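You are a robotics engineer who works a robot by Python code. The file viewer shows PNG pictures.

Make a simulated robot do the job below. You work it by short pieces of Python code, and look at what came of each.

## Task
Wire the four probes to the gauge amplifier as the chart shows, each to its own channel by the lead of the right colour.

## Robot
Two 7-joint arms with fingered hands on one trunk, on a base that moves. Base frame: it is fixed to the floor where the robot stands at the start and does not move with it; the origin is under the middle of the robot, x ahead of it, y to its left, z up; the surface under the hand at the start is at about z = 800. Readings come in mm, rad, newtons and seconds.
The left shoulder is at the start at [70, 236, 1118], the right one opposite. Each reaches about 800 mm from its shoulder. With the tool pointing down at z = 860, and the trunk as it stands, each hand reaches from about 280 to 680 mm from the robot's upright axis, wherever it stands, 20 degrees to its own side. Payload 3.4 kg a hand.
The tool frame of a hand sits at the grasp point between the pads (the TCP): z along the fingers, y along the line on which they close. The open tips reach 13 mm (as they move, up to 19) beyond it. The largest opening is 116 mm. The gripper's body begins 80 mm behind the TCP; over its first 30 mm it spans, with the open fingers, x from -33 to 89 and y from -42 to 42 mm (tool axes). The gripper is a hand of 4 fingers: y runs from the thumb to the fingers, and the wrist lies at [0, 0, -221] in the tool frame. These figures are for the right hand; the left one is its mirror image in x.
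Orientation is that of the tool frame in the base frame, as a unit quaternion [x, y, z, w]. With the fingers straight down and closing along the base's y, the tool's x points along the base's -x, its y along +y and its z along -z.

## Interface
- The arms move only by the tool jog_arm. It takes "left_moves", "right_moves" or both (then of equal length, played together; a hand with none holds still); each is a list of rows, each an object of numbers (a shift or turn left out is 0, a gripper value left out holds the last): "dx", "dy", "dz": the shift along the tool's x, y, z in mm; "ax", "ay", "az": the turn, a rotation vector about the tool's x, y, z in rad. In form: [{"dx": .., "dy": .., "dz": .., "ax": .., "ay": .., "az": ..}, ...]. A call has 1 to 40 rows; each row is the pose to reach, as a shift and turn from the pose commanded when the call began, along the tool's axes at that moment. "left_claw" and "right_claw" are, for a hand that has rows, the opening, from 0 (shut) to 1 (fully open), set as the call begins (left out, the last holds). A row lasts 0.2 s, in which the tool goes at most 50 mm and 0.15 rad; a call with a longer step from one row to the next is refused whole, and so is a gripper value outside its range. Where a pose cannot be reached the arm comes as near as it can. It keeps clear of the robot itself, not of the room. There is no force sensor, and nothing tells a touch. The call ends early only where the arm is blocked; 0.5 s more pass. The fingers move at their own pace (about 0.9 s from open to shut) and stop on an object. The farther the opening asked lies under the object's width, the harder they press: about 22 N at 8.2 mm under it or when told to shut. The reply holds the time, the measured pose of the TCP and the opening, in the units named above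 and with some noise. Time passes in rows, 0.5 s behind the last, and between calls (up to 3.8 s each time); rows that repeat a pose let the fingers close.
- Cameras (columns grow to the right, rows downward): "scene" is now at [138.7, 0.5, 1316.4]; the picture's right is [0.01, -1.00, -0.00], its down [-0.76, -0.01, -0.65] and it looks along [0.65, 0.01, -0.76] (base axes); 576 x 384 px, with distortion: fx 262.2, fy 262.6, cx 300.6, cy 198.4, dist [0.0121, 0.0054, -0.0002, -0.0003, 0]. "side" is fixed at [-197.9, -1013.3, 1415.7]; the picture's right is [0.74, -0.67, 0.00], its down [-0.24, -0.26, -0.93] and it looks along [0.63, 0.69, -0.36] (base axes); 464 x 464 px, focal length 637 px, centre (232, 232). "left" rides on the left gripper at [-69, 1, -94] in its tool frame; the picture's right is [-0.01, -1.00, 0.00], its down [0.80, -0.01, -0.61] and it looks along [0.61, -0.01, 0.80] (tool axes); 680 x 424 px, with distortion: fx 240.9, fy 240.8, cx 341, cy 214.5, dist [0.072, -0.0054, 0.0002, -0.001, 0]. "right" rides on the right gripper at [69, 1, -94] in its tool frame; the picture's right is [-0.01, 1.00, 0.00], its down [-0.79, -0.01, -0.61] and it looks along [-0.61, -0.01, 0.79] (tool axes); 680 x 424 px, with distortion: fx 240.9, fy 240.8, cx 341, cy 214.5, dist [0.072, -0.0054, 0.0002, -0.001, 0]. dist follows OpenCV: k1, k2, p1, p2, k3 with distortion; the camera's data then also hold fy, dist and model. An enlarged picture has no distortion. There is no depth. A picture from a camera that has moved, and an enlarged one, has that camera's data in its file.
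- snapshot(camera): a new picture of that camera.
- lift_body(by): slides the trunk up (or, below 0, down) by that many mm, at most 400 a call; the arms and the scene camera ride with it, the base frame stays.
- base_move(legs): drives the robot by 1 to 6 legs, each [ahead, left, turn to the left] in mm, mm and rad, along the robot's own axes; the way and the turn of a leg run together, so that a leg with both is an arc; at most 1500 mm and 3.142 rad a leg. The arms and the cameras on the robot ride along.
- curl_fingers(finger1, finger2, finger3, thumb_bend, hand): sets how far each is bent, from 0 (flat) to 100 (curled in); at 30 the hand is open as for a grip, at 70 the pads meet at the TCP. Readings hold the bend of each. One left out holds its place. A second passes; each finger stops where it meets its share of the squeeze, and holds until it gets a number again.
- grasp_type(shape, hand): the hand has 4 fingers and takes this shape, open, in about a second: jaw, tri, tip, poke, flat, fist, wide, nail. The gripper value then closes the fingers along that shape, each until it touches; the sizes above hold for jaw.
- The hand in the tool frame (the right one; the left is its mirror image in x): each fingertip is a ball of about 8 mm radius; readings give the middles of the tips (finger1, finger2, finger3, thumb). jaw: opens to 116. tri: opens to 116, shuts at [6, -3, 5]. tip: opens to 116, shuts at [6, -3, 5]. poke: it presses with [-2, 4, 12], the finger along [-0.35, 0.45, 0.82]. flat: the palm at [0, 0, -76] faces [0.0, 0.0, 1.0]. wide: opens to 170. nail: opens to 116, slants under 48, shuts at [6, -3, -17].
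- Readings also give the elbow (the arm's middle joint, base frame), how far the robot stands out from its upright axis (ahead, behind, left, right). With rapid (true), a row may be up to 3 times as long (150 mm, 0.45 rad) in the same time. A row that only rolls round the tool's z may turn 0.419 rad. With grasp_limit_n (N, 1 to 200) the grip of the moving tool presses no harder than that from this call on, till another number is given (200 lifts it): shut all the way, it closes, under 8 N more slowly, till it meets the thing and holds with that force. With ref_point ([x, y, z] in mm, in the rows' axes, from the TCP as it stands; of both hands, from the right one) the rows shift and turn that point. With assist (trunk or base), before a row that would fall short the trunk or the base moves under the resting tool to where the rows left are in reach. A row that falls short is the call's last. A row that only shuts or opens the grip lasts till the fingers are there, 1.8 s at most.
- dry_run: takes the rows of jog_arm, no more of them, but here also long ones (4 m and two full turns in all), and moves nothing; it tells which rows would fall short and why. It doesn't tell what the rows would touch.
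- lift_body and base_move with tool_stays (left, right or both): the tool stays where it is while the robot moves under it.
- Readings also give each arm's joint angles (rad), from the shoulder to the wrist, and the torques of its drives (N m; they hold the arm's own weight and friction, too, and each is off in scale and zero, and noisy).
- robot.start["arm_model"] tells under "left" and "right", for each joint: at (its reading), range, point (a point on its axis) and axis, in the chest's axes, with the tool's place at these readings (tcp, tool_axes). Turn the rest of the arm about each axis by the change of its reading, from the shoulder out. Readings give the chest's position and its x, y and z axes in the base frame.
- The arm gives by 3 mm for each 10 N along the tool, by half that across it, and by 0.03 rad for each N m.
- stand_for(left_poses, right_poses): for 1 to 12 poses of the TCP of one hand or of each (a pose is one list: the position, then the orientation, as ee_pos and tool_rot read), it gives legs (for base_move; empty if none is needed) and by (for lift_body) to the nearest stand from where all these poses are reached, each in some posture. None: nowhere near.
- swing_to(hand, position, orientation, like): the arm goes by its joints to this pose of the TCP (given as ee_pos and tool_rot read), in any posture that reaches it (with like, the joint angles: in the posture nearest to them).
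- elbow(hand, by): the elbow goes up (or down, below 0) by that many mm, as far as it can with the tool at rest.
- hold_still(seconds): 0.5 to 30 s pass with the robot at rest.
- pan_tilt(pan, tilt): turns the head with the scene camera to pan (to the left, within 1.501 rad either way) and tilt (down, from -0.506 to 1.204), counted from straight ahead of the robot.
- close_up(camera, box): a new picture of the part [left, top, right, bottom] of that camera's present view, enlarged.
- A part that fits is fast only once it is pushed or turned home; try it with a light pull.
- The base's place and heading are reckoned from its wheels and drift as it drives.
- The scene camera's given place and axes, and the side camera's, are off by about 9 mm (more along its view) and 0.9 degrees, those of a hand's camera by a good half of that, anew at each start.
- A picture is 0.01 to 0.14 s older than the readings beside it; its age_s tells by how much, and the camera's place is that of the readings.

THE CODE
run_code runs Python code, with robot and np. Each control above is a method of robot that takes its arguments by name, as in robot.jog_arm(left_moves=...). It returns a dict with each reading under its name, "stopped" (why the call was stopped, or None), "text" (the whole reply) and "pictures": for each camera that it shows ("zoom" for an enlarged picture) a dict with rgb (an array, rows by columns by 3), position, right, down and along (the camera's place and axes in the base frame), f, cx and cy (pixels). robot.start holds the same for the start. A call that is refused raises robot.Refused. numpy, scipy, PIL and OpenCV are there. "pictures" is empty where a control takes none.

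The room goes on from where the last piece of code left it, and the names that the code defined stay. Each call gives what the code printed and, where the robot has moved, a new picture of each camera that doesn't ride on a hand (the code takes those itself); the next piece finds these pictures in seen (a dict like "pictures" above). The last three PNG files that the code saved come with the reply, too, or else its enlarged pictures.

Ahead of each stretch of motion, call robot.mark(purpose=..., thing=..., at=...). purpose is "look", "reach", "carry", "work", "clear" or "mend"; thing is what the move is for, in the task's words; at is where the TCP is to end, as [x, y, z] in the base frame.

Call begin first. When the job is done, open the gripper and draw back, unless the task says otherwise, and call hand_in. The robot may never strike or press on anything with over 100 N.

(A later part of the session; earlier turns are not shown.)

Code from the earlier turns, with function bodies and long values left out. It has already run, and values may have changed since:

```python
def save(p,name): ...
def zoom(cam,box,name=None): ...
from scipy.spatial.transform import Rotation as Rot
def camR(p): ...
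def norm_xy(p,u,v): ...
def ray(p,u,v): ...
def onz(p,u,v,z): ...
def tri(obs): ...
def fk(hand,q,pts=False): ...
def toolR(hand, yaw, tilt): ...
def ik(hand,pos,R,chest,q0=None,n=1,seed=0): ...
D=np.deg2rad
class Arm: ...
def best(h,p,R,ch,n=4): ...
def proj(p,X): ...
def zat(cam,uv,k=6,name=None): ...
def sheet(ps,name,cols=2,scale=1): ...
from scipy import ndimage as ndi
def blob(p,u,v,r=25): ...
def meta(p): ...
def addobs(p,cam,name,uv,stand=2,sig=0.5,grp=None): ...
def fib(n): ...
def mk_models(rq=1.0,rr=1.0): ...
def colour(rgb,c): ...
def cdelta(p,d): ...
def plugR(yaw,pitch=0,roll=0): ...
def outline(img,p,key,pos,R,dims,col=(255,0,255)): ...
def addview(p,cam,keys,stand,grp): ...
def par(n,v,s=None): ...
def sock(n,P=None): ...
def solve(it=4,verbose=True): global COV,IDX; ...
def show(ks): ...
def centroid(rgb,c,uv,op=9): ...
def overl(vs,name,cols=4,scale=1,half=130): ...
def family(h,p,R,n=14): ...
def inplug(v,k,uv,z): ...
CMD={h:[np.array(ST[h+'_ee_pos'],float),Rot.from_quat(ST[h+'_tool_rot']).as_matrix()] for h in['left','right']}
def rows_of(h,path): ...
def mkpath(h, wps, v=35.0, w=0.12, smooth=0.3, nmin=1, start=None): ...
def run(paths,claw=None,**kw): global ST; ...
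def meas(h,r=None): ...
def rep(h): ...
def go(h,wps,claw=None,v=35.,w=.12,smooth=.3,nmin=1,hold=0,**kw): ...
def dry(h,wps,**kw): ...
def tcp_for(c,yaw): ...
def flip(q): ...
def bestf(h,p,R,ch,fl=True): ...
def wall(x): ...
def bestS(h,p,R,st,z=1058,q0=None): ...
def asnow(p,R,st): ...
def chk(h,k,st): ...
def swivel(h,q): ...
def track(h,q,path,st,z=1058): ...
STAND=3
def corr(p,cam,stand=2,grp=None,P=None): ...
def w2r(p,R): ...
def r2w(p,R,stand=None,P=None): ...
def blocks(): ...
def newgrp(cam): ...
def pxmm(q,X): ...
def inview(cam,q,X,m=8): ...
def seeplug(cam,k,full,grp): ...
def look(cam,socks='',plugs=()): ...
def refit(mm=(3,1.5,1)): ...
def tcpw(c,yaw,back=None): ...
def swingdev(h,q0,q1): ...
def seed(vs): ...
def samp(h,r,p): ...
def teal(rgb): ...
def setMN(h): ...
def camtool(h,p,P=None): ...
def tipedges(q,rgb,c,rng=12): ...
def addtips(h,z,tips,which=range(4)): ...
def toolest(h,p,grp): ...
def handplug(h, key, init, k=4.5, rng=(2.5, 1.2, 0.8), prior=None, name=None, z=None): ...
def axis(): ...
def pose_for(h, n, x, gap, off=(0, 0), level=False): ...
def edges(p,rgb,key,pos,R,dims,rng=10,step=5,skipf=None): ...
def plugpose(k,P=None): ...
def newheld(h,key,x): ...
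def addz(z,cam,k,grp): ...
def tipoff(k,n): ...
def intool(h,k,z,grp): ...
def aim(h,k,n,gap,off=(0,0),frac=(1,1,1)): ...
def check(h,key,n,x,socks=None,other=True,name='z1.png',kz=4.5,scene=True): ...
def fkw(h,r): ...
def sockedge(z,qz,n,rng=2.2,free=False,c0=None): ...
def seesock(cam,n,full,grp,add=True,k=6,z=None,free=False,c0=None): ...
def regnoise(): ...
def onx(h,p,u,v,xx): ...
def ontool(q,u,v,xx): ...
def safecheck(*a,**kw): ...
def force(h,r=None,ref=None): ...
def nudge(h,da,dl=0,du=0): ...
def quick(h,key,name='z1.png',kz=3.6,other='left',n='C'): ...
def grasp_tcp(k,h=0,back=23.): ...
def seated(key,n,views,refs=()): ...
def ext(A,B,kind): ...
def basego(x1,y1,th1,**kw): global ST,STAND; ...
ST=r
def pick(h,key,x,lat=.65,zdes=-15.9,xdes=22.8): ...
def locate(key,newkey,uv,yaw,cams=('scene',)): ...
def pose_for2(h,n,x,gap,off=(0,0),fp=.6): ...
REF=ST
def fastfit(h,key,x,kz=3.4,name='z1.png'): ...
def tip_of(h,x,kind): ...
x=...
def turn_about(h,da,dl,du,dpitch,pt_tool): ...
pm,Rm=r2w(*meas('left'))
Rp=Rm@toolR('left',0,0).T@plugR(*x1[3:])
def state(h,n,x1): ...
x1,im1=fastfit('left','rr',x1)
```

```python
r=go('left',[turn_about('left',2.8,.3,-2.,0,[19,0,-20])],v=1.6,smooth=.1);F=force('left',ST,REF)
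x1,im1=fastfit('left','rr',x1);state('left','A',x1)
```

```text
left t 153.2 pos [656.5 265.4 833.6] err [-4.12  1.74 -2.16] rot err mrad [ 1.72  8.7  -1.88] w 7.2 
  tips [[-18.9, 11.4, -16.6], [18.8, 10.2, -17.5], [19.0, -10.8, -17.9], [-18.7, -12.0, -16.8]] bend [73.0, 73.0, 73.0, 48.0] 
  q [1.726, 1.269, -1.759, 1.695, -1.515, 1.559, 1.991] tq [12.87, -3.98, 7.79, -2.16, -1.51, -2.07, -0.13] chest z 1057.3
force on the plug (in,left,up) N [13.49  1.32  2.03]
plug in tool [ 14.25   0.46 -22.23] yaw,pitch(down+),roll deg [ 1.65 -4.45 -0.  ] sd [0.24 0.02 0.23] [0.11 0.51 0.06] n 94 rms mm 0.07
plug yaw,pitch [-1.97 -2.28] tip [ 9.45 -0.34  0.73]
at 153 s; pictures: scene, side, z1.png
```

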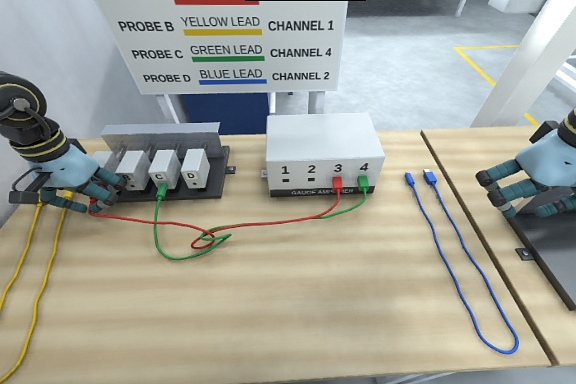

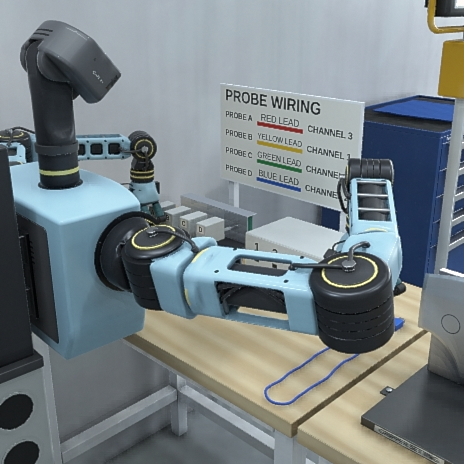

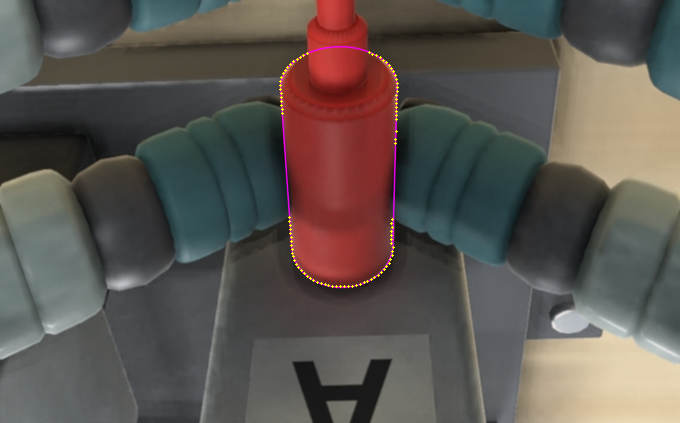

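```python
r=go('left',[turn_about('left',-6.,0,-1.5,0,[19,0,-20])],v=3,smooth=.3);F=force('left',ST,REF)
x1,im1=fastfit('left','rr',x1);state('left','A',x1)
```

```text
left t 154.1 pos [655.7 264.8 832.9] err [ 1.07  1.48 -1.36] rot err mrad [ 1.71  6.71 -1.88] w 7.8 
  tips [[-19.0, 11.4, -18.6], [18.8, 10.2, -17.5], [19.0, -10.8, -17.9], [-18.7, -12.0, -16.8]] bend [73.0, 73.0, 73.0, 48.0] 
  q [1.726, 1.281, -1.756, 1.712, -1.518, 1.559, 1.998] tq [10.33, -2.13, 5.31, 1.05, 0.34, 0.34, -0.13] chest z 1056.0
force on the plug (in,left,up) N [-1.53 -1.23  2.79]
plug in tool [ 14.85   0.17 -22.74] yaw,pitch(down+),roll deg [ 2.05 -4.41 -0.  ] sd [0.22 0.02 0.2 ] [0.11 0.47 0.06] n 104 rms mm 0.09
plug yaw,pitch [-1.57 -2.35] tip [ 9.23 -0.49  0.58]
at 154 s; pictures: scene, side, z1.png
```

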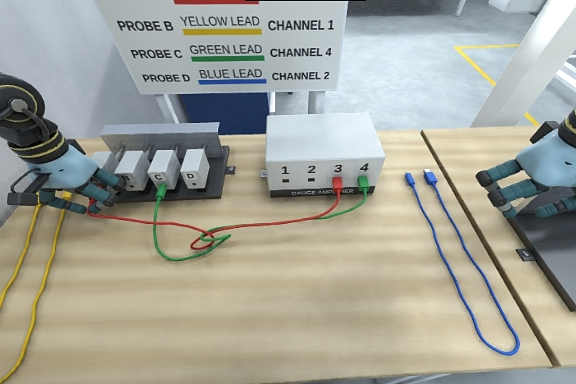

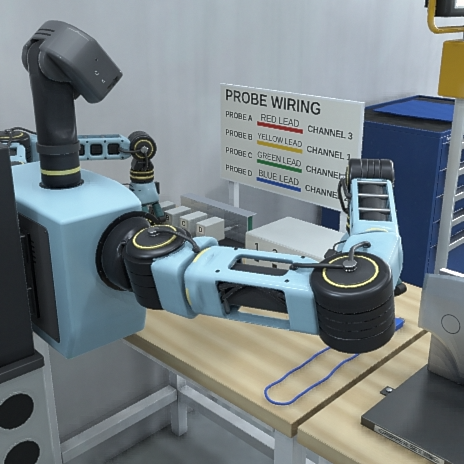

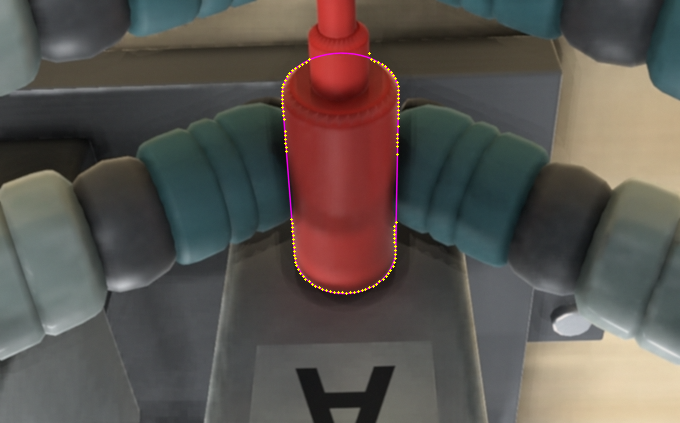

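```python
r=go('left',[turn_about('left',-1.1,0,-.8,0,[19,0,-20])],v=3,smooth=0);F=force('left',ST,REF)
x1,im1=fastfit('left','rr',x1);state('left','A',x1)
if F<-2.5:
    robot.mark(purpose='clear',thing='red lead, round plug',at=[645,266,870])
    r=go('left',[turn_about('left',0,0,-2.,0,[19,0,-20])],claw=.25,v=1,nmin=5,smooth=.2)
    sheet([im1,zat('left',(340,250),2.4)],'z1.png')
```

```text
left t 154.7 pos [655.3 264.8 832.8] err [ 1.77  1.55 -0.66] rot err mrad [ 1.71  6.71 -1.88] w 7.7 
  tips [[-19.5, 12.5, -17.0], [18.8, 10.2, -17.5], [19.0, -10.8, -17.9], [-18.7, -12.0, -16.8]] bend [73.0, 73.0, 73.0, 48.0] 
  q [1.726, 1.285, -1.756, 1.716, -1.518, 1.559, 1.998] tq [8.4, -1.26, 4.85, 0.8, 0.67, 1.2, -0.15] chest z 1054.8
force on the plug (in,left,up) N [-6.01 -0.56  2.63]
plug in tool [ 15.26   0.12 -22.8 ] yaw,pitch(down+),roll deg [ 1.96 -4.67 -0.  ] sd [0.25 0.02 0.23] [0.11 0.53 0.06] n 98 rms mm 0.08
plug yaw,pitch [-1.66 -2.61] tip [ 9.23 -0.48  0.64]
left t 156.3 pos [652.1 262.6 831.5] err [-1.43 -0.65  0.04] rot err mrad [1.73 2.71 0.12] w 29.1 
  tips [[-18.4, 22.2, -17.2], [19.5, 22.3, -18.4], [18.7, -22.1, -17.9], [-19.2, -23.1, -17.1]] bend [64.0, 64.0, 64.0, 48.0] 
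  q [1.723, 1.29, -1.756, 1.724, -1.522, 1.553, 2.0] tq [8.53, -1.73, 4.83, -0.04, 0.09, 0.05, -0.12] chest z 1057.1
at 156 s; pictures: scene, side, z1.png
```

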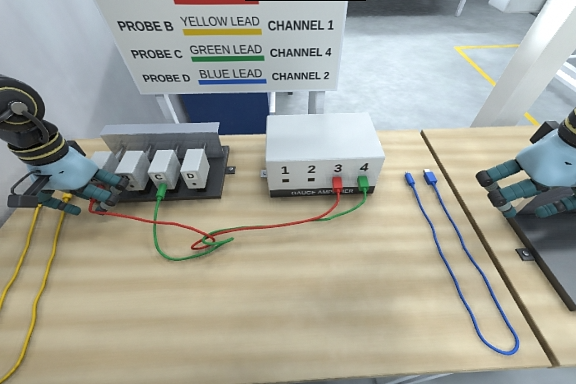

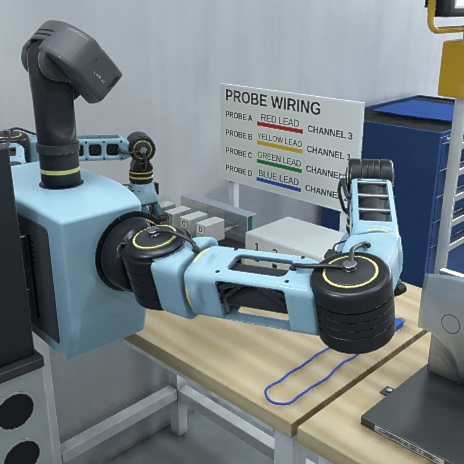

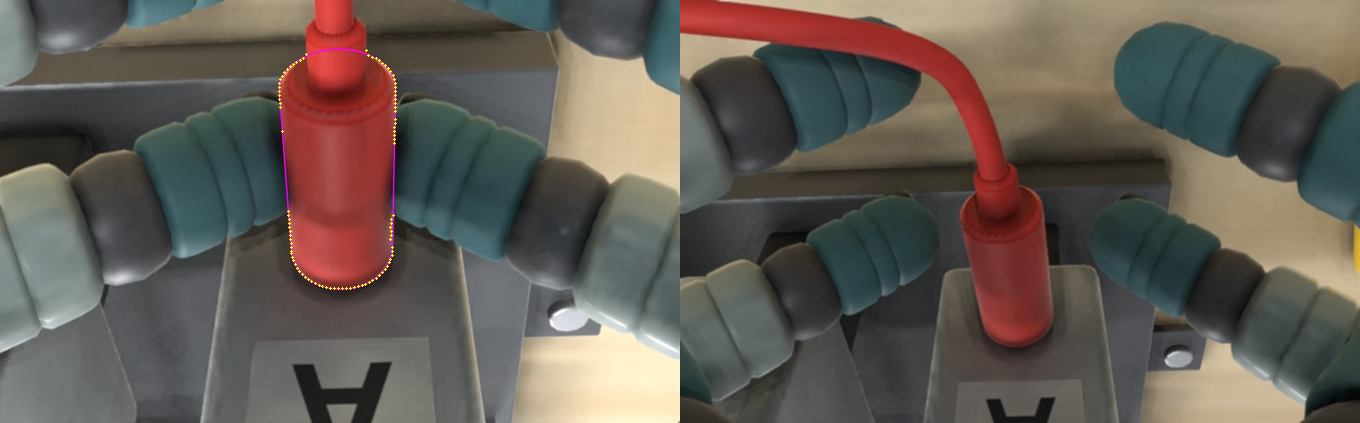

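```python
p0,R0_=CMD['left'];t,y=grasp_tcp('yr');print(t,np.degrees(y))
r=go('left',[(p0+[0,0,16],R0_),(p0+[-2,4,36],R0_)],claw=.34,v=14,smooth=.4)
robot.mark(purpose='reach',thing='yellow lead, round plug',at=[float(a) for a in t])
r=go('left',[w2r([662,335,862],toolR('left',D(12),0)),w2r(t+[-4,-2,50],toolR('left',y,0)),w2r(t+[0,0,35],toolR('left',y,0))],claw=.185,v=20,smooth=.7,hold=1);print(r['left_elbow'],r['stands out'])
f,i,v=look('left','',['yr']);g=v[0]['grp'];refit((3,1.5,1))
pe,Re=toolest('left',f,g);print('tool-cmd',pe-r2w(*CMD['left'])[0])
x,z,im2=handplug('left','yr',np.r_[Re.T@(plugpose('yr')[0]-pe),0,0,0],k=4,prior=[3,3,3,.05,.005,.001]);sheet([f,im2],'z1.png')
seated('rr','A',['scene'],[('scene','B'),('scene','D')])
```

```text
[687.83 364.35 791.5 ] 17.909517619657283
left t 157.6 pos [650.2 269.1 865.9] err [-1.33  1.85 -1.56] rot err mrad [-0.26  2.71  0.15] w 38.5 
  tips [[-19.4, 26.3, -16.2], [19.1, 26.3, -15.9], [18.9, -26.0, -15.8], [-18.7, -25.4, -16.6]] bend [61.0, 60.0, 60.0, 48.0] 
  q [1.772, 1.299, -1.709, 1.719, -1.497, 1.644, 1.99] tq [9.09, -3.41, 5.25, -0.14, 0.1, 0.22, -0.11] chest z 1057.1
left t 160.6 pos [687.4 362.8 826.4] err [-0.62 -0.78 -0.1 ] rot err mrad [0.   0.   0.69] w 21.6 
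  tips [[-19.5, 18.8, -18.0], [18.4, 18.9, -17.1], [18.6, -18.7, -17.1], [-19.4, -19.0, -16.9]] bend [68.0, 68.0, 68.0, 48.0] 
  q [1.662, 1.251, -1.714, 1.337, -1.531, 1.518, 1.97] tq [9.25, -2.26, 4.56, -0.03, 0.08, 0.19, -0.03] chest z 1057.1
[378.5, 362.2, 1063.5] [539.0, 263.0, 568.0, 563.0]
chi 0.12119235716130648 4914
chi 0.12118645265404503 4914
chi 0.12118917018273641 4914
tool-cmd [-0.89  1.27 -0.61]
plug in tool [23.15  1.4  18.  ] yaw,pitch(down+),roll deg [0.02 0.56 0.  ] sd [0.22 0.02 0.29] [0.13 0.51 0.06] n 89 rms mm 0.05
  scene B off (left,up) [-0.03 -0.17] size [ 0.01 -0.05] inl 0.93 OK
  scene D off (left,up) [-0.1   0.04] size [-0.01 -0.02] inl 0.93 OK
chi 0.12062637663748772 4970
chi 0.12048655941218703 4968
chi 0.12050188701575186 4968
tip gap,left,up [-9.97  0.28 -0.2 ] +- [0.4  0.5  0.53] yaw,pitch(down+),roll [ 1.64 -0.48 -0.17] +- [0.81 0.87 1.7 ]
at 161 s; pictures: scene, side, z1.png, z2.png
```

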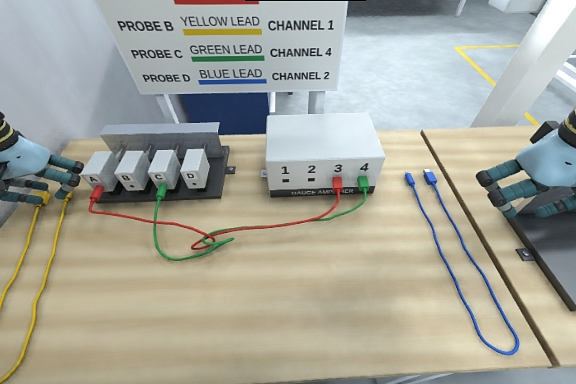

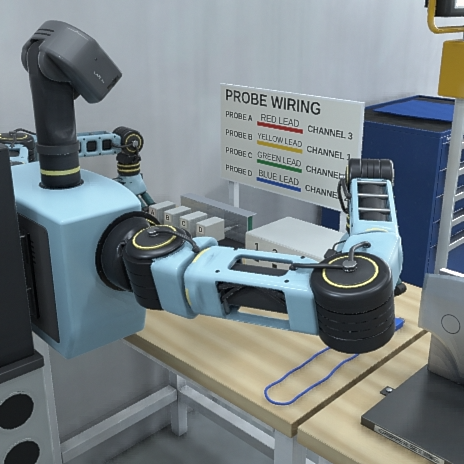

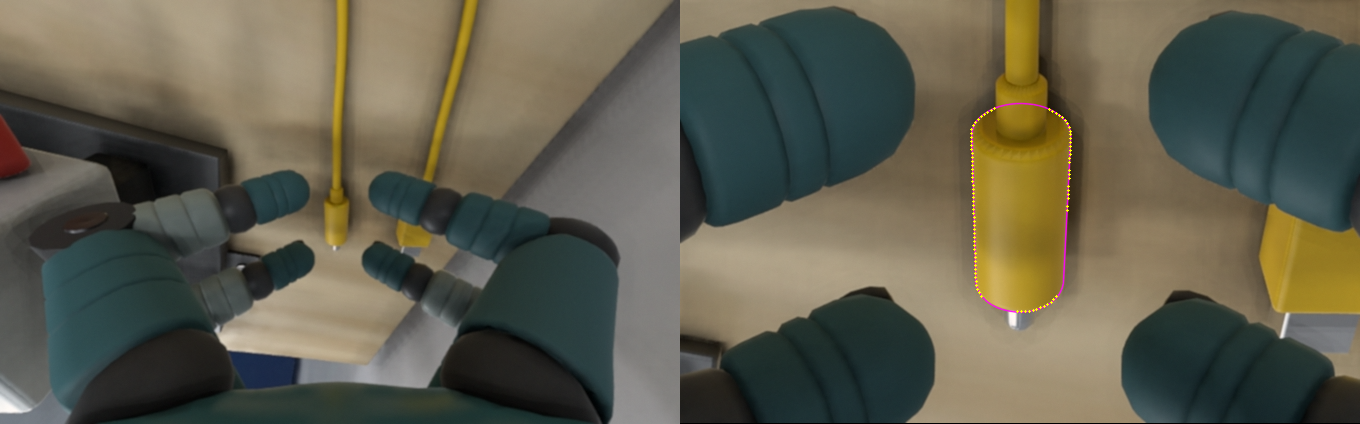

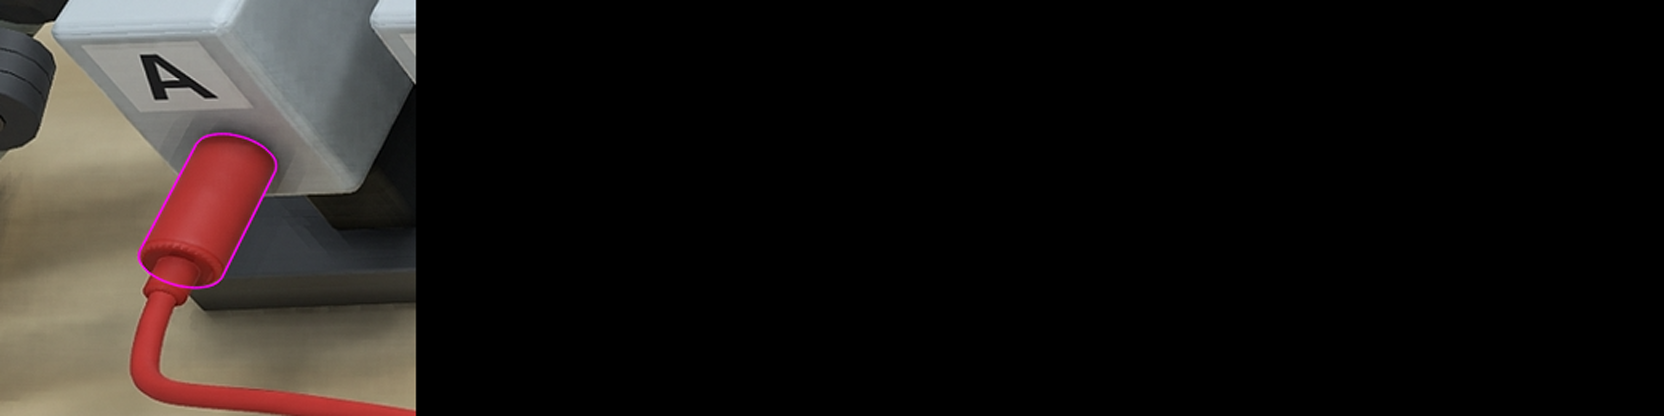

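```python
print(wall(690), ST['left_elbow'], ST['left_joint angles'])
for n in 'ABCD1234': print(n,sock(n))
robot.mark(purpose='reach',thing='round plug of the yellow lead',at=[688,364,792])
x=pick('left','yr',x,lat=.8,zdes=-17.6)
print(x, ST['left_opening'] if 'left_opening' in ST else [k for k in ST])
```

```text
476.33 [378.5, 362.2, 1063.5] [1.662, 1.251, -1.714, 1.337, -1.531, 1.518, 1.97]
A [686.17 266.6  855.62]
B [689.62 206.7  855.62]
C [693.07 146.79 855.62]
D [696.52  86.89 855.62]
1 [706.83 -94.91 855.64]
2 [ 709.8  -146.84  855.64]
3 [ 712.78 -198.76  855.64]
4 [ 715.76 -250.69  855.64]
left t 161.9 pos [687.9 364.  792.4] err [-0.8   1.38  1.5 ] rot err mrad [ 2.29 -1.66  0.38] w 21.1 
  tips [[-19.5, 18.8, -18.0], [18.4, 18.9, -17.1], [19.3, -17.8, -17.1], [-19.4, -19.0, -16.9]] bend [68.0, 68.0, 68.0, 48.0] 
  q [1.588, 1.237, -1.73, 1.321, -1.531, 1.433, 1.969] tq [8.27, -1.09, 4.17, -0.38, -0.04, 0.15, -0.09] chest z 1057.1
plug in tool [ 21.99   0.43 -16.26] yaw,pitch(down+),roll deg [-0.2   0.26 -0.01] sd [0.27 0.07 0.25] [0.39 0.45 0.57] n 47 rms mm 0.05
left t 162.8 pos [687.9 364.  792.2] err [-0.8   1.38  1.3 ] rot err mrad [ 0.31 -1.98  0.38] w 7.9 
  tips [[-19.5, 10.6, -17.7], [19.1, 12.6, -16.9], [20.1, -13.7, -17.0], [-19.3, -10.8, -18.6]] bend [73.0, 72.0, 71.0, 48.0] 
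  q [1.588, 1.237, -1.73, 1.319, -1.531, 1.431, 1.969] tq [8.79, -0.32, 3.8, 0.44, 0.09, 0.17, -0.07] chest z 1057.1
plug in tool [ 23.46  -0.74 -14.97] yaw,pitch(down+),roll deg [ 1.63 -0.87 -0.01] sd [0.55 0.15 0.53] [0.86 0.84 0.06] n 40 rms mm 0.24
[ 23.46  -0.74 -14.97   0.03  -0.02  -0.  ] ['stopped', 'text', 'time_s', 'left_ee_pos', 'left_tool_rot', 'left_gripper_width', 'left_shape', 'left_bend', 'left_fingertips', 'left_joint angles', 'left_joint torques', 'left_elbow', 'right_ee_pos', 'right_tool_rot', 'right_gripper_width', 'right_shape', 'right_bend', 'right_fingertips', 'right_joint angles', 'right_joint torques', 'right_elbow', "left joints allow a turn about the tool's z of", 'trunk travel left (down, up)', 'robot x, y, heading', 'stands out', 'chest position', 'chest axes', 'head pan, tilt', 'pictures']
at 163 s; pictures: scene, side, z1.png
```

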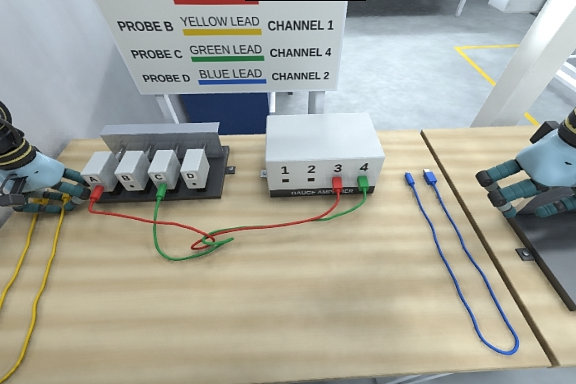

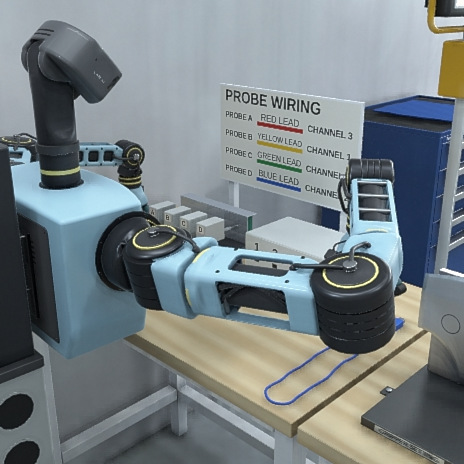

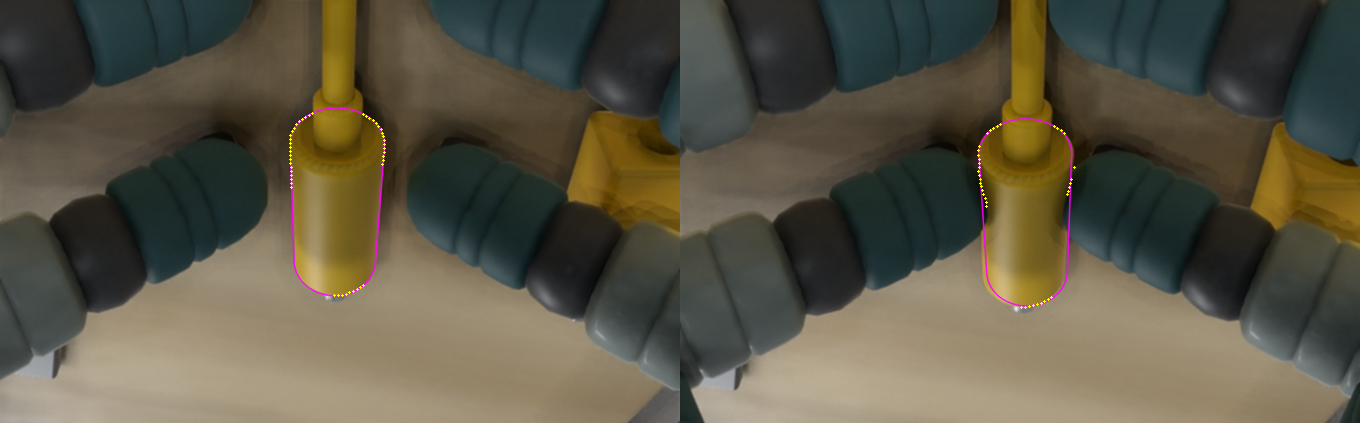

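```python
x1,im=fastfit('left','yr',x)
p,R=pose_for('left','B',x,10.);print(p,w2r(p,R)[0])
dry('left',[w2r(p,R)])
```

```text
plug in tool [ 24.78  -1.08 -13.7 ] yaw,pitch(down+),roll deg [ 3.62 -2.51 -0.01] sd [0.64 0.12 0.6 ] [0.81 1.04 0.06] n 41 rms mm 0.21
[631.94 203.32 840.28] [632.12 202.5  840.28]
every row is in reach
left fingertips at the last pose, as now bent (base frame): [[613.0, 192.0, 858.0], [651.0, 191.0, 857.0], [651.0, 218.0, 857.0], [613.0, 214.0, 858.0]]
at 163 s; pictures: scene, side, z1.png
```

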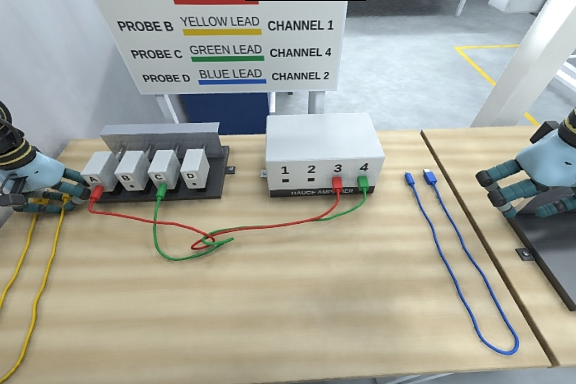

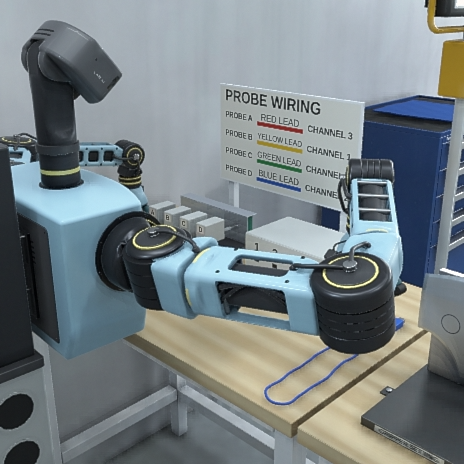

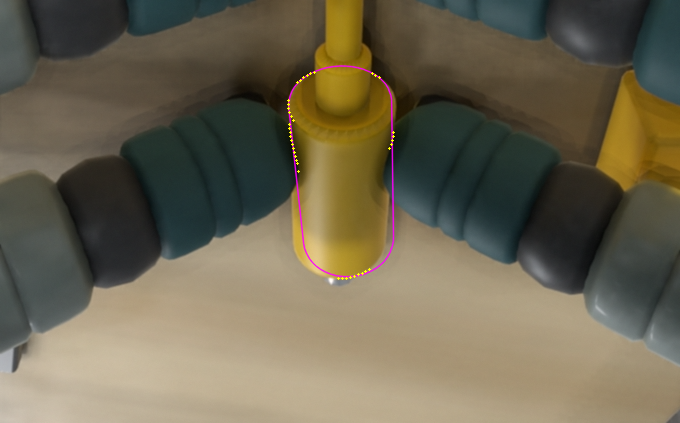

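```python
f=robot.snapshot(camera='left')['pictures']['left'];z=zat('left',proj(camtool('left',f),np.array([22,0,-16.])+toolR('left',0,0).T@[9,0,0]),3.4)
rgb=z['rgb'];print(rgb.shape)
for row in (110,150,180,230): print(row,[tuple(rgb[row,c]) for c in range(280,320,4)])
save(z,'z1.png')
```

```text
(423, 680, 3)
110 [(np.uint8(31), np.uint8(25), np.uint8(13)), (np.uint8(41), np.uint8(33), np.uint8(22)), (np.uint8(46), np.uint8(38), np.uint8(27)), (np.uint8(101), np.uint8(80), np.uint8(29)), (np.uint8(131), np.uint8(99), np.uint8(17)), (np.uint8(123), np.uint8(94), np.uint8(9)), (np.uint8(134), np.uint8(97), np.uint8(6)), (np.uint8(122), np.uint8(87), np.uint8(9)), (np.uint8(113), np.uint8(81), np.uint8(8)), (np.uint8(110), np.uint8(78), np.uint8(7))]
150 [(np.uint8(30), np.uint8(43), np.uint8(39)), (np.uint8(24), np.uint8(34), np.uint8(30)), (np.uint8(18), np.uint8(26), np.uint8(22)), (np.uint8(14), np.uint8(20), np.uint8(13)), (np.uint8(20), np.uint8(19), np.uint8(4)), (np.uint8(62), np.uint8(49), np.uint8(7)), (np.uint8(82), np.uint8(67), np.uint8(11)), (np.uint8(103), np.uint8(85), np.uint8(25)), (np.uint8(132), np.uint8(111), np.uint8(50)), (np.uint8(144), np.uint8(123), np.uint8(65))]
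180 [(np.uint8(31), np.uint8(49), np.uint8(48)), (np.uint8(32), np.uint8(48), np.uint8(46)), (np.uint8(31), np.uint8(48), np.uint8(45)), (np.uint8(30), np.uint8(45), np.uint8(42)), (np.uint8(25), np.uint8(35), np.uint8(31)), (np.uint8(39), np.uint8(37), np.uint8(20)), (np.uint8(83), np.uint8(69), np.uint8(26)), (np.uint8(117), np.uint8(99), np.uint8(53)), (np.uint8(152), np.uint8(132), np.uint8(83)), (np.uint8(164), np.uint8(147), np.uint8(98))]
230 [(np.uint8(151), np.uint8(137), np.uint8(111)), (np.uint8(148), np.uint8(134), np.uint8(108)), (np.uint8(148), np.uint8(134), np.uint8(109)), (np.uint8(148), np.uint8(135), np.uint8(109)), (np.uint8(186), np.uint8(159), np.uint8(89)), (np.uint8(197), np.uint8(163), np.uint8(60)), (np.uint8(194), np.uint8(162), np.uint8(70)), (np.uint8(189), np.uint8(162), np.uint8(89)), (np.uint8(184), np.uint8(161), np.uint8(105)), (np.uint8(182), np.uint8(162), np.uint8(115))]
at 163 s; pictures: z1.png
```

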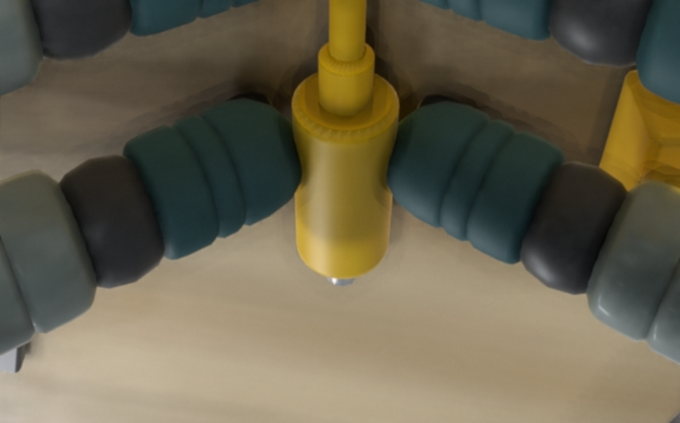

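```python
_colour0=colour;_teal0=teal
def teal(rgb):
    f=ndi.gaussian_filter(rgb.astype(float),(1,1,0))
    return np.maximum(_teal0(rgb),np.clip((f[...,1]-f[...,0]-1)/4,0,1)*(f.sum(2)<130)*np.clip((f[...,2]/(f[...,1]+1)-.5)/.15,0,1))
cm=colour(rgb,'y')
save({'rgb':np.dstack([cm*255,teal(rgb)*255,cm*0]).astype(np.uint8)},'z2.png')
x1,_,im=handplug('left','yr',[22.3,-.3,-16,0,0,0],z=z,prior=[3,3,3,.1,.15,.001],name='z1.png')
```

```text
plug in tool [ 22.39  -0.44 -16.09] yaw,pitch(down+),roll deg [-0.05  0.02  0.  ] sd [0.52 0.1  0.49] [0.54 0.76 0.06] n 31 rms mm 0.05
at 163 s; pictures: z2.png, z1.png
```

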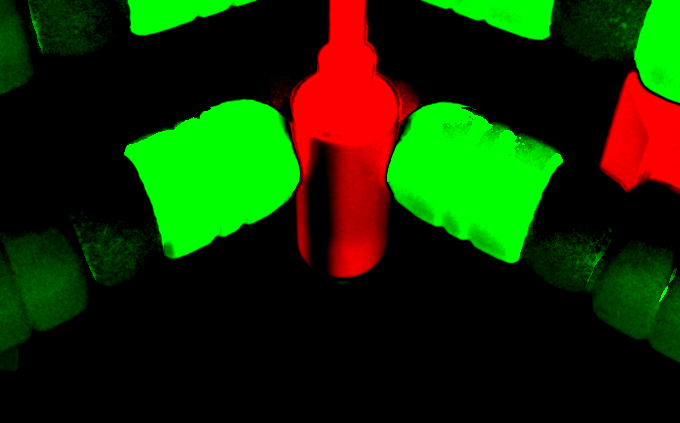

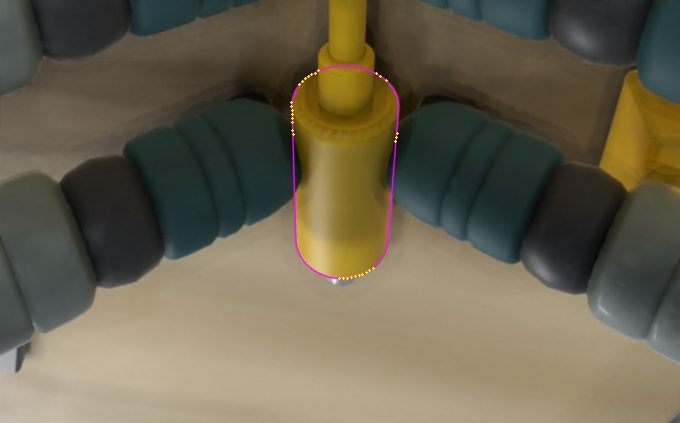

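```python
def colour(rgb,c):
    if c!='y': return _colour0(rgb,c)
    f=rgb.astype(float);s=f.sum(2)+30;xx=np.minimum(f[...,0],f[...,1])-f[...,2]-.075*s
    return np.clip((xx-5)/18,0,1)
x,_,im=handplug('left','yr',x1,z=z,prior=[3,3,3,.1,.15,.001],name='z2.png')
h='left';p0,R0_=CMD[h]
xa=np.array([22.6,-.3,-14.8,0,0,0.])
pe,Re=w2r(*pose_for(h,'B',xa,11.,off=(0,1.)))
robot.mark(purpose='carry',thing='round plug of the yellow lead, to probe B',at=[float(a) for a in pe])
path=[(p0,R0_)]*5+[(p0+[0,0,5],R0_),(p0+[-1,0,13],R0_),(p0+[-4,-1,22],R0_)]
path+=mkpath(h,[([660,352,848],toolR(h,D(15),0)),([630,315,876],toolR(h,D(10),0)),([622,265,880],toolR(h,D(6),0)),([623,220,872],Re),(pe+[-5,1,10],Re),(pe,Re)],v=26,smooth=.35,start=path[-1])
print(len(path));r=run({h:path})
k,x,o,e=safecheck(h,'yr','B',xa,'AB',other=[],scene='D1',kz=3.3)
```

```text
plug in tool [ 21.82  -0.49 -16.6 ] yaw,pitch(down+),roll deg [ 0.05  0.69 -0.  ] sd [0.34 0.02 0.32] [0.12 0.55 0.06] n 87 rms mm 0.08
19
left t 167.2 pos [629.5 201.6 841.8] err [-2.51 -0.66 -0.02] rot err mrad [0.   0.   2.74] w 3.8 
  tips [[-19.4, 9.2, -16.6], [19.0, 12.5, -15.9], [19.2, -12.0, -16.3], [-18.6, -10.0, -16.9]] bend [74.0, 72.0, 73.0, 50.0] 
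  q [1.696, 1.285, -1.688, 1.941, -1.538, 1.562, 2.292] tq [8.16, -1.51, 5.11, 0.43, 0.09, 0.02, -0.15] chest z 1057.2
  left A not found
  left B off (left,up) [ 0.01 -1.6 ] size [ 0.05 -0.01] inl 1.00 OK
plug in tool [ 21.7    0.42 -15.21] yaw,pitch(down+),roll deg [-0.01  0.62  0.  ] sd [0.42 0.03 0.41] [0.13 0.73 0.06] n 74 rms mm 0.09
  scene D off (left,up) [0.05 0.  ] size [ 0.   -0.02] inl 0.97 OK
  scene 1 off (left,up) [-0.02 -0.05] size [-0.   -0.02] inl 0.89 OK
chi 0.12137693882822405 5025
chi 0.12139877991347725 5032
tip gap,left,up [12.35  0.59  1.22] +- [0.32 0.11 0.28] yaw,pitch(down+),roll [ 0.22 -0.59  0.16] +- [0.22 0.79 0.06]
in tool [ 22.55   0.42 -14.42] [ 0.02 -0.65  0.  ] tool-cmd [-1.5   1.07  0.36] [2.65 1.3  3.76]
at 167 s; pictures: scene, side, z2.png, z1.png
```

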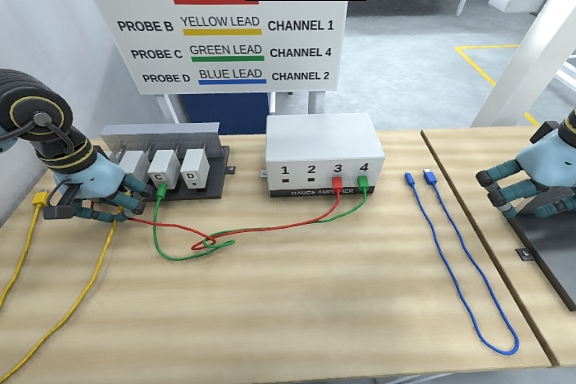

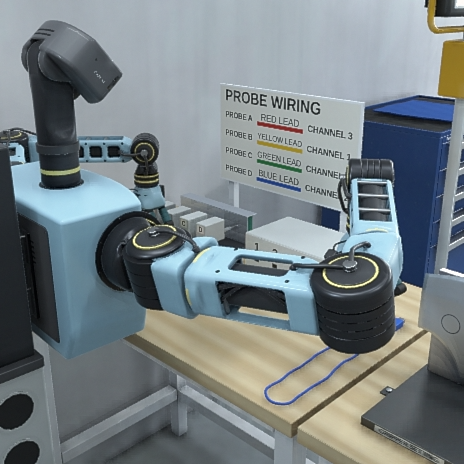

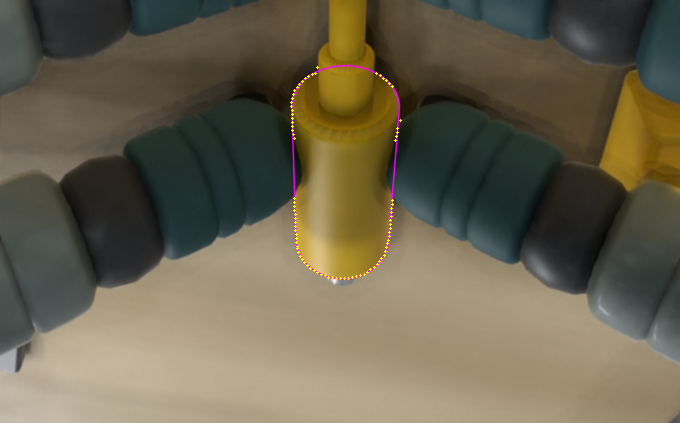

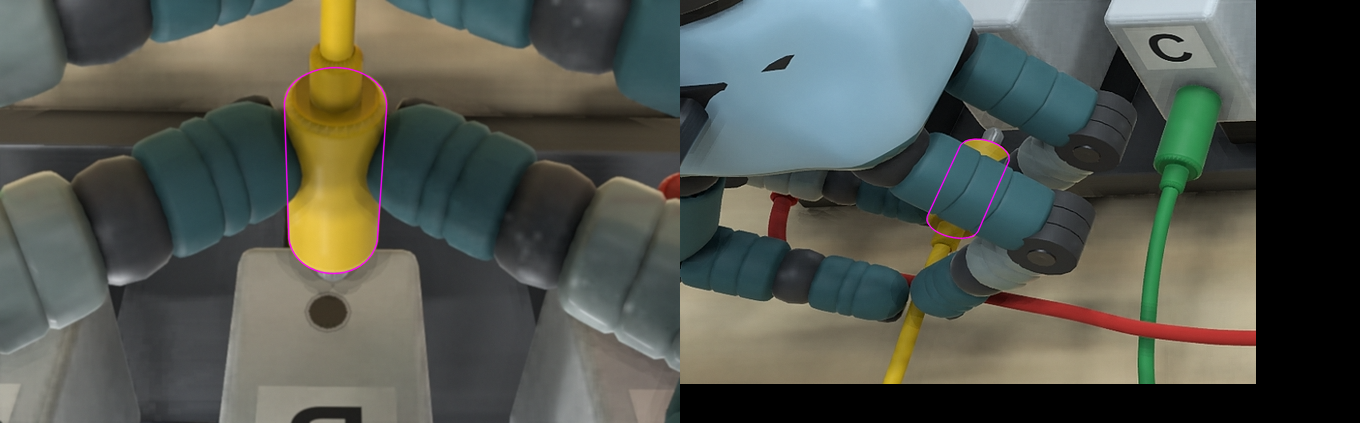

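```python
h='left'
tg=aim(h,k,'B',2.)
robot.mark(purpose='work',thing='round plug of the yellow lead into probe B',at=[float(a) for a in nudge(h,21)[0]])
go(h,[tg],v=6,smooth=.5)
k,x,o,e=safecheck(h,'yr','B',x,'B',other=[],scene='D1',kz=3.3);REF=ST
```

```text
left t 168.5 pos [640.6 202.6 840.6] err [-1.61  0.16 -0.47] rot err mrad [0.22 3.74 0.62] w 3.9 
  tips [[-19.8, 9.8, -16.7], [19.0, 12.5, -15.9], [19.4, -10.5, -16.0], [-18.6, -10.0, -16.9]] bend [74.0, 73.0, 73.0, 50.0] 
  q [1.716, 1.244, -1.723, 1.883, -1.524, 1.552, 2.262] tq [8.6, -1.57, 4.82, 0.27, -0.1, 0.06, -0.1] chest z 1058.2
  left B off (left,up) [0.   0.94] size [-0. -0.] inl 0.68 OK
plug in tool [ 21.85   0.23 -15.01] yaw,pitch(down+),roll deg [ 0.21 -0.49  0.  ] sd [0.33 0.02 0.32] [0.11 0.58 0.06] n 76 rms mm 0.09
  scene D off (left,up) [ 0.   -0.03] size [-0.   -0.03] inl 0.93 OK
  scene 1 off (left,up) [-0.02 -0.13] size [-0.02  0.  ] inl 0.89 OK
chi 0.12212299502500472 5096
chi 0.1211353300556632 5095
tip gap,left,up [ 1.18  0.33 -0.06] +- [0.31 0.11 0.3 ] yaw,pitch(down+),roll [-0.17 -0.03  0.05] +- [0.21 0.73 0.06]
in tool [ 22.16   0.22 -14.73] [ 0.16 -0.83  0.  ] tool-cmd [-0.31  1.44  0.07] [ 0.6   3.68 -1.73]
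at 168 s; pictures: scene, side, z1.png
```

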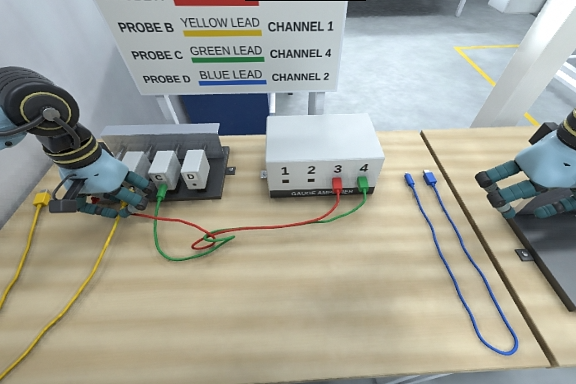

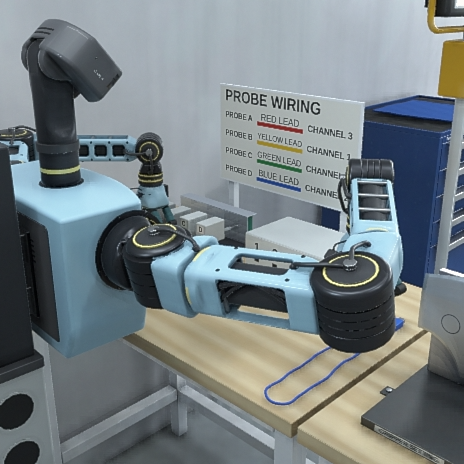

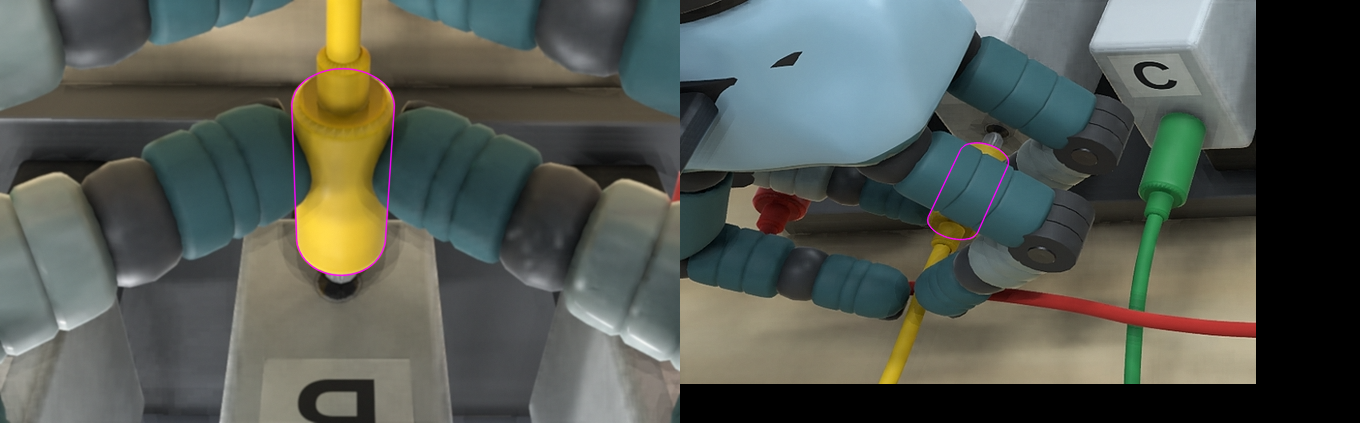

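```python
h='left'
tg=aim(h,k,'B',-6.,frac=(0,0,0))
go(h,[tg],v=2,smooth=.2);F=force(h,ST,REF)
k,x,o,e=safecheck(h,'yr','B',x,'B',other=[],scene='D1',kz=3.3)
```

```text
left t 169.6 pos [647.6 202.9 841.5] err [-1.79  0.38  0.37] rot err mrad [0.27 1.74 0.62] w 4.2 
  tips [[-19.8, 9.8, -16.7], [18.4, 11.0, -16.6], [19.4, -10.7, -16.8], [-18.6, -10.0, -16.9]] bend [74.0, 73.0, 73.0, 50.0] 
  q [1.712, 1.225, -1.721, 1.854, -1.524, 1.55, 2.255] tq [9.71, -2.65, 5.3, -1.69, -0.95, -0.92, -0.12] chest z 1058.8
force on the plug (in,left,up) N [ 6.52  0.22 -1.46]
  left B not found
plug in tool [ 21.49   0.17 -15.11] yaw,pitch(down+),roll deg [ 0.12 -1.07  0.  ] sd [0.33 0.02 0.32] [0.11 0.59 0.06] n 75 rms mm 0.04
  scene D off (left,up) [-0.08  0.11] size [ 0.01 -0.04] inl 0.97 OK
  scene 1 off (left,up) [-0.1   0.03] size [ 0.01 -0.01] inl 0.93 OK
chi 0.12063182185487224 5154
chi 0.12035574490707976 5157
tip gap,left,up [-3.05 -0.53  1.04] +- [0.54 0.56 0.55] yaw,pitch(down+),roll [-0.16 -1.06  0.15] +- [0.21 0.86 0.06]
in tool [ 21.82   0.17 -14.78] [ 0.11 -1.63  0.02] tool-cmd [-2.82  0.74  0.54] [ 2.36 -0.24 -0.73]
at 170 s; pictures: scene, side, z1.png
```

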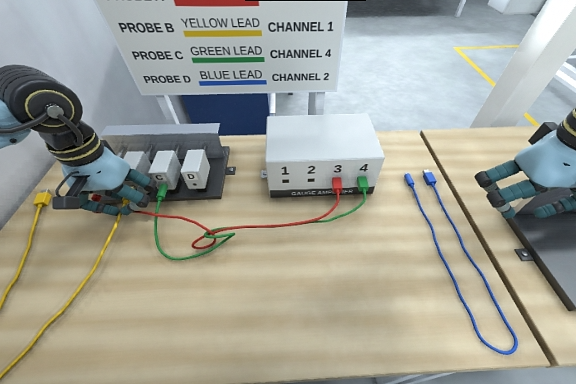

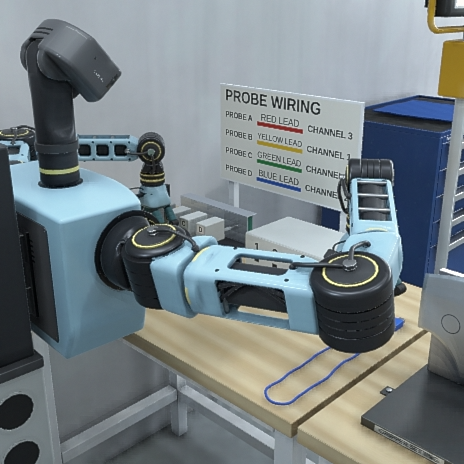

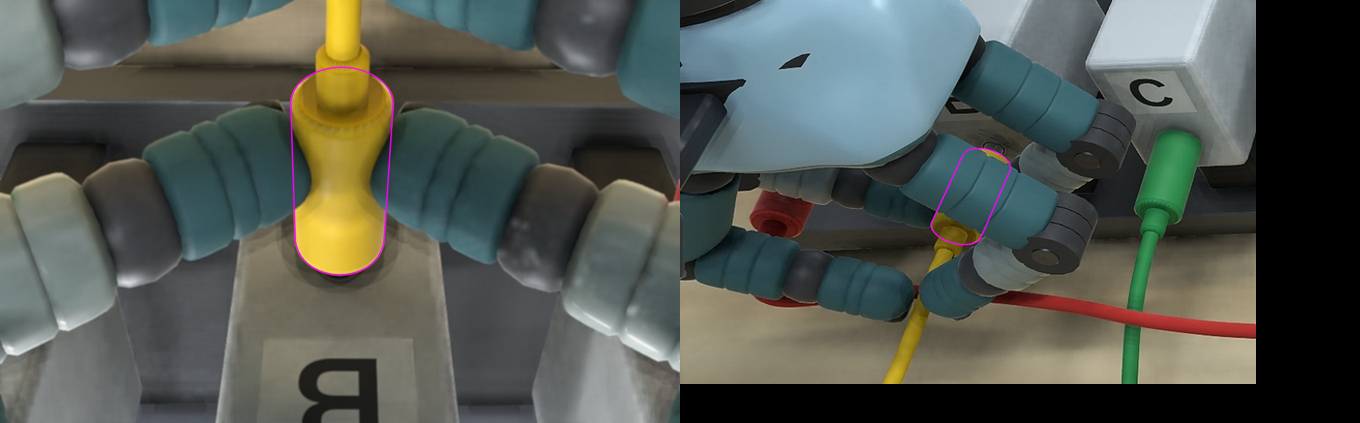

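```python
h='left'
go(h,[nudge(h,8.5,0,0)],v=2,smooth=.2);F=force(h,ST,REF)
x1,im=fastfit(h,'yr',x,name=None)
if x1 is not None: x=x1;state(h,'B',x)
fs=robot.snapshot(camera='scene')['pictures']['scene'];zs=zat('scene',proj(corr(fs,'scene',STAND),sock('B')-[15,0,0]))
sheet([im,zs['rgb']],'z1.png');imP=im
```

```text
left t 171.2 pos [652.8 201.7 842.1] err [-5.08 -1.31  0.97] rot err mrad [0.28 1.74 2.62] w 3.5 
  tips [[-19.8, 9.8, -16.7], [18.4, 11.0, -16.6], [19.4, -10.7, -16.8], [-18.6, -10.0, -16.9]] bend [74.0, 73.0, 73.0, 51.0] 
  q [1.707, 1.199, -1.717, 1.817, -1.522, 1.548, 2.244] tq [12.87, -3.1, 6.96, -2.52, -2.13, -2.47, -0.18] chest z 1057.6
force on the plug (in,left,up) N [15.71 -0.06 -0.22]
plug in tool [ 20.73   0.03 -14.92] yaw,pitch(down+),roll deg [0.48 0.36 0.02] sd [0.3  0.02 0.3 ] [0.11 0.53 0.06] n 77 rms mm 0.04
plug yaw,pitch [0.4  1.05] tip [ 8.21 -1.49  0.68]
at 171 s; pictures: scene, side, z1.png
```

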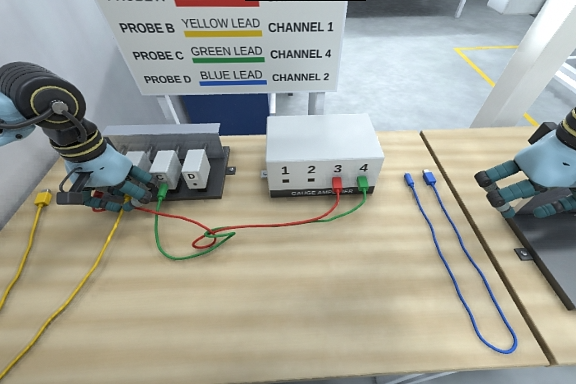

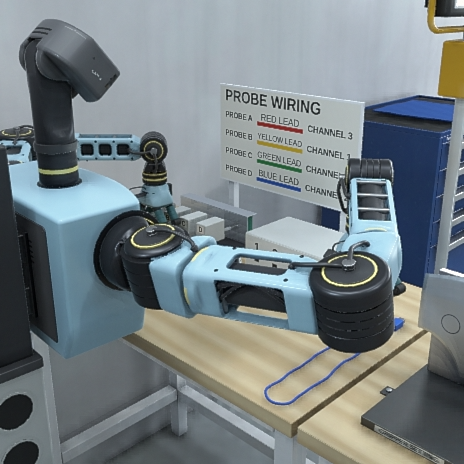

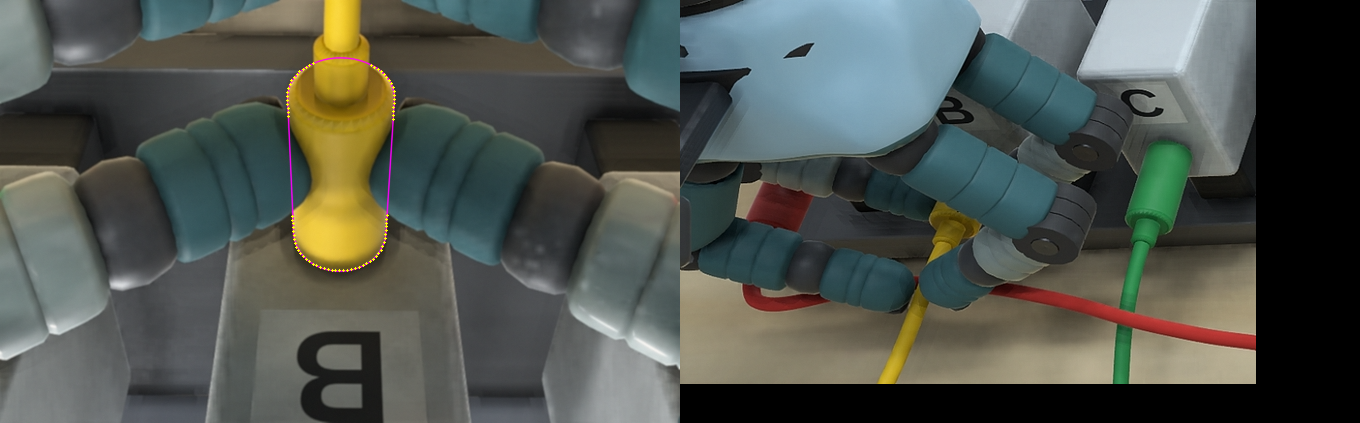

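```python
h='left'
go(h,[nudge(h,-8.)],v=3,smooth=.3);F=force(h,ST,REF)
x1,im=fastfit(h,'yr',x,name=None)
if x1 is not None: x=x1;state(h,'B',x)
sheet([imP,im],'z1.png')
```

```text
left t 172.7 pos [652.2 202.3 842.4] err [ 2.31 -0.25  1.27] rot err mrad [0.27 1.74 0.62] w 4.2 
  tips [[-19.8, 9.8, -16.7], [18.4, 11.0, -16.6], [19.4, -10.7, -16.8], [-18.6, -10.0, -16.9]] bend [74.0, 73.0, 73.0, 50.0] 
  q [1.707, 1.216, -1.714, 1.841, -1.524, 1.55, 2.251] tq [8.18, -1.48, 3.93, 1.53, 0.88, 1.12, -0.15] chest z 1058.7
force on the plug (in,left,up) N [-7.11 -0.44  1.69]
plug in tool [ 22.07  -0.   -15.2 ] yaw,pitch(down+),roll deg [ 0.31 -1.03  0.02] sd [0.38 0.02 0.36] [0.11 0.66 0.06] n 75 rms mm 0.04
plug yaw,pitch [ 0.12 -0.34] tip [ 8.96 -0.94  1.84]
at 173 s; pictures: scene, side, z1.png
```

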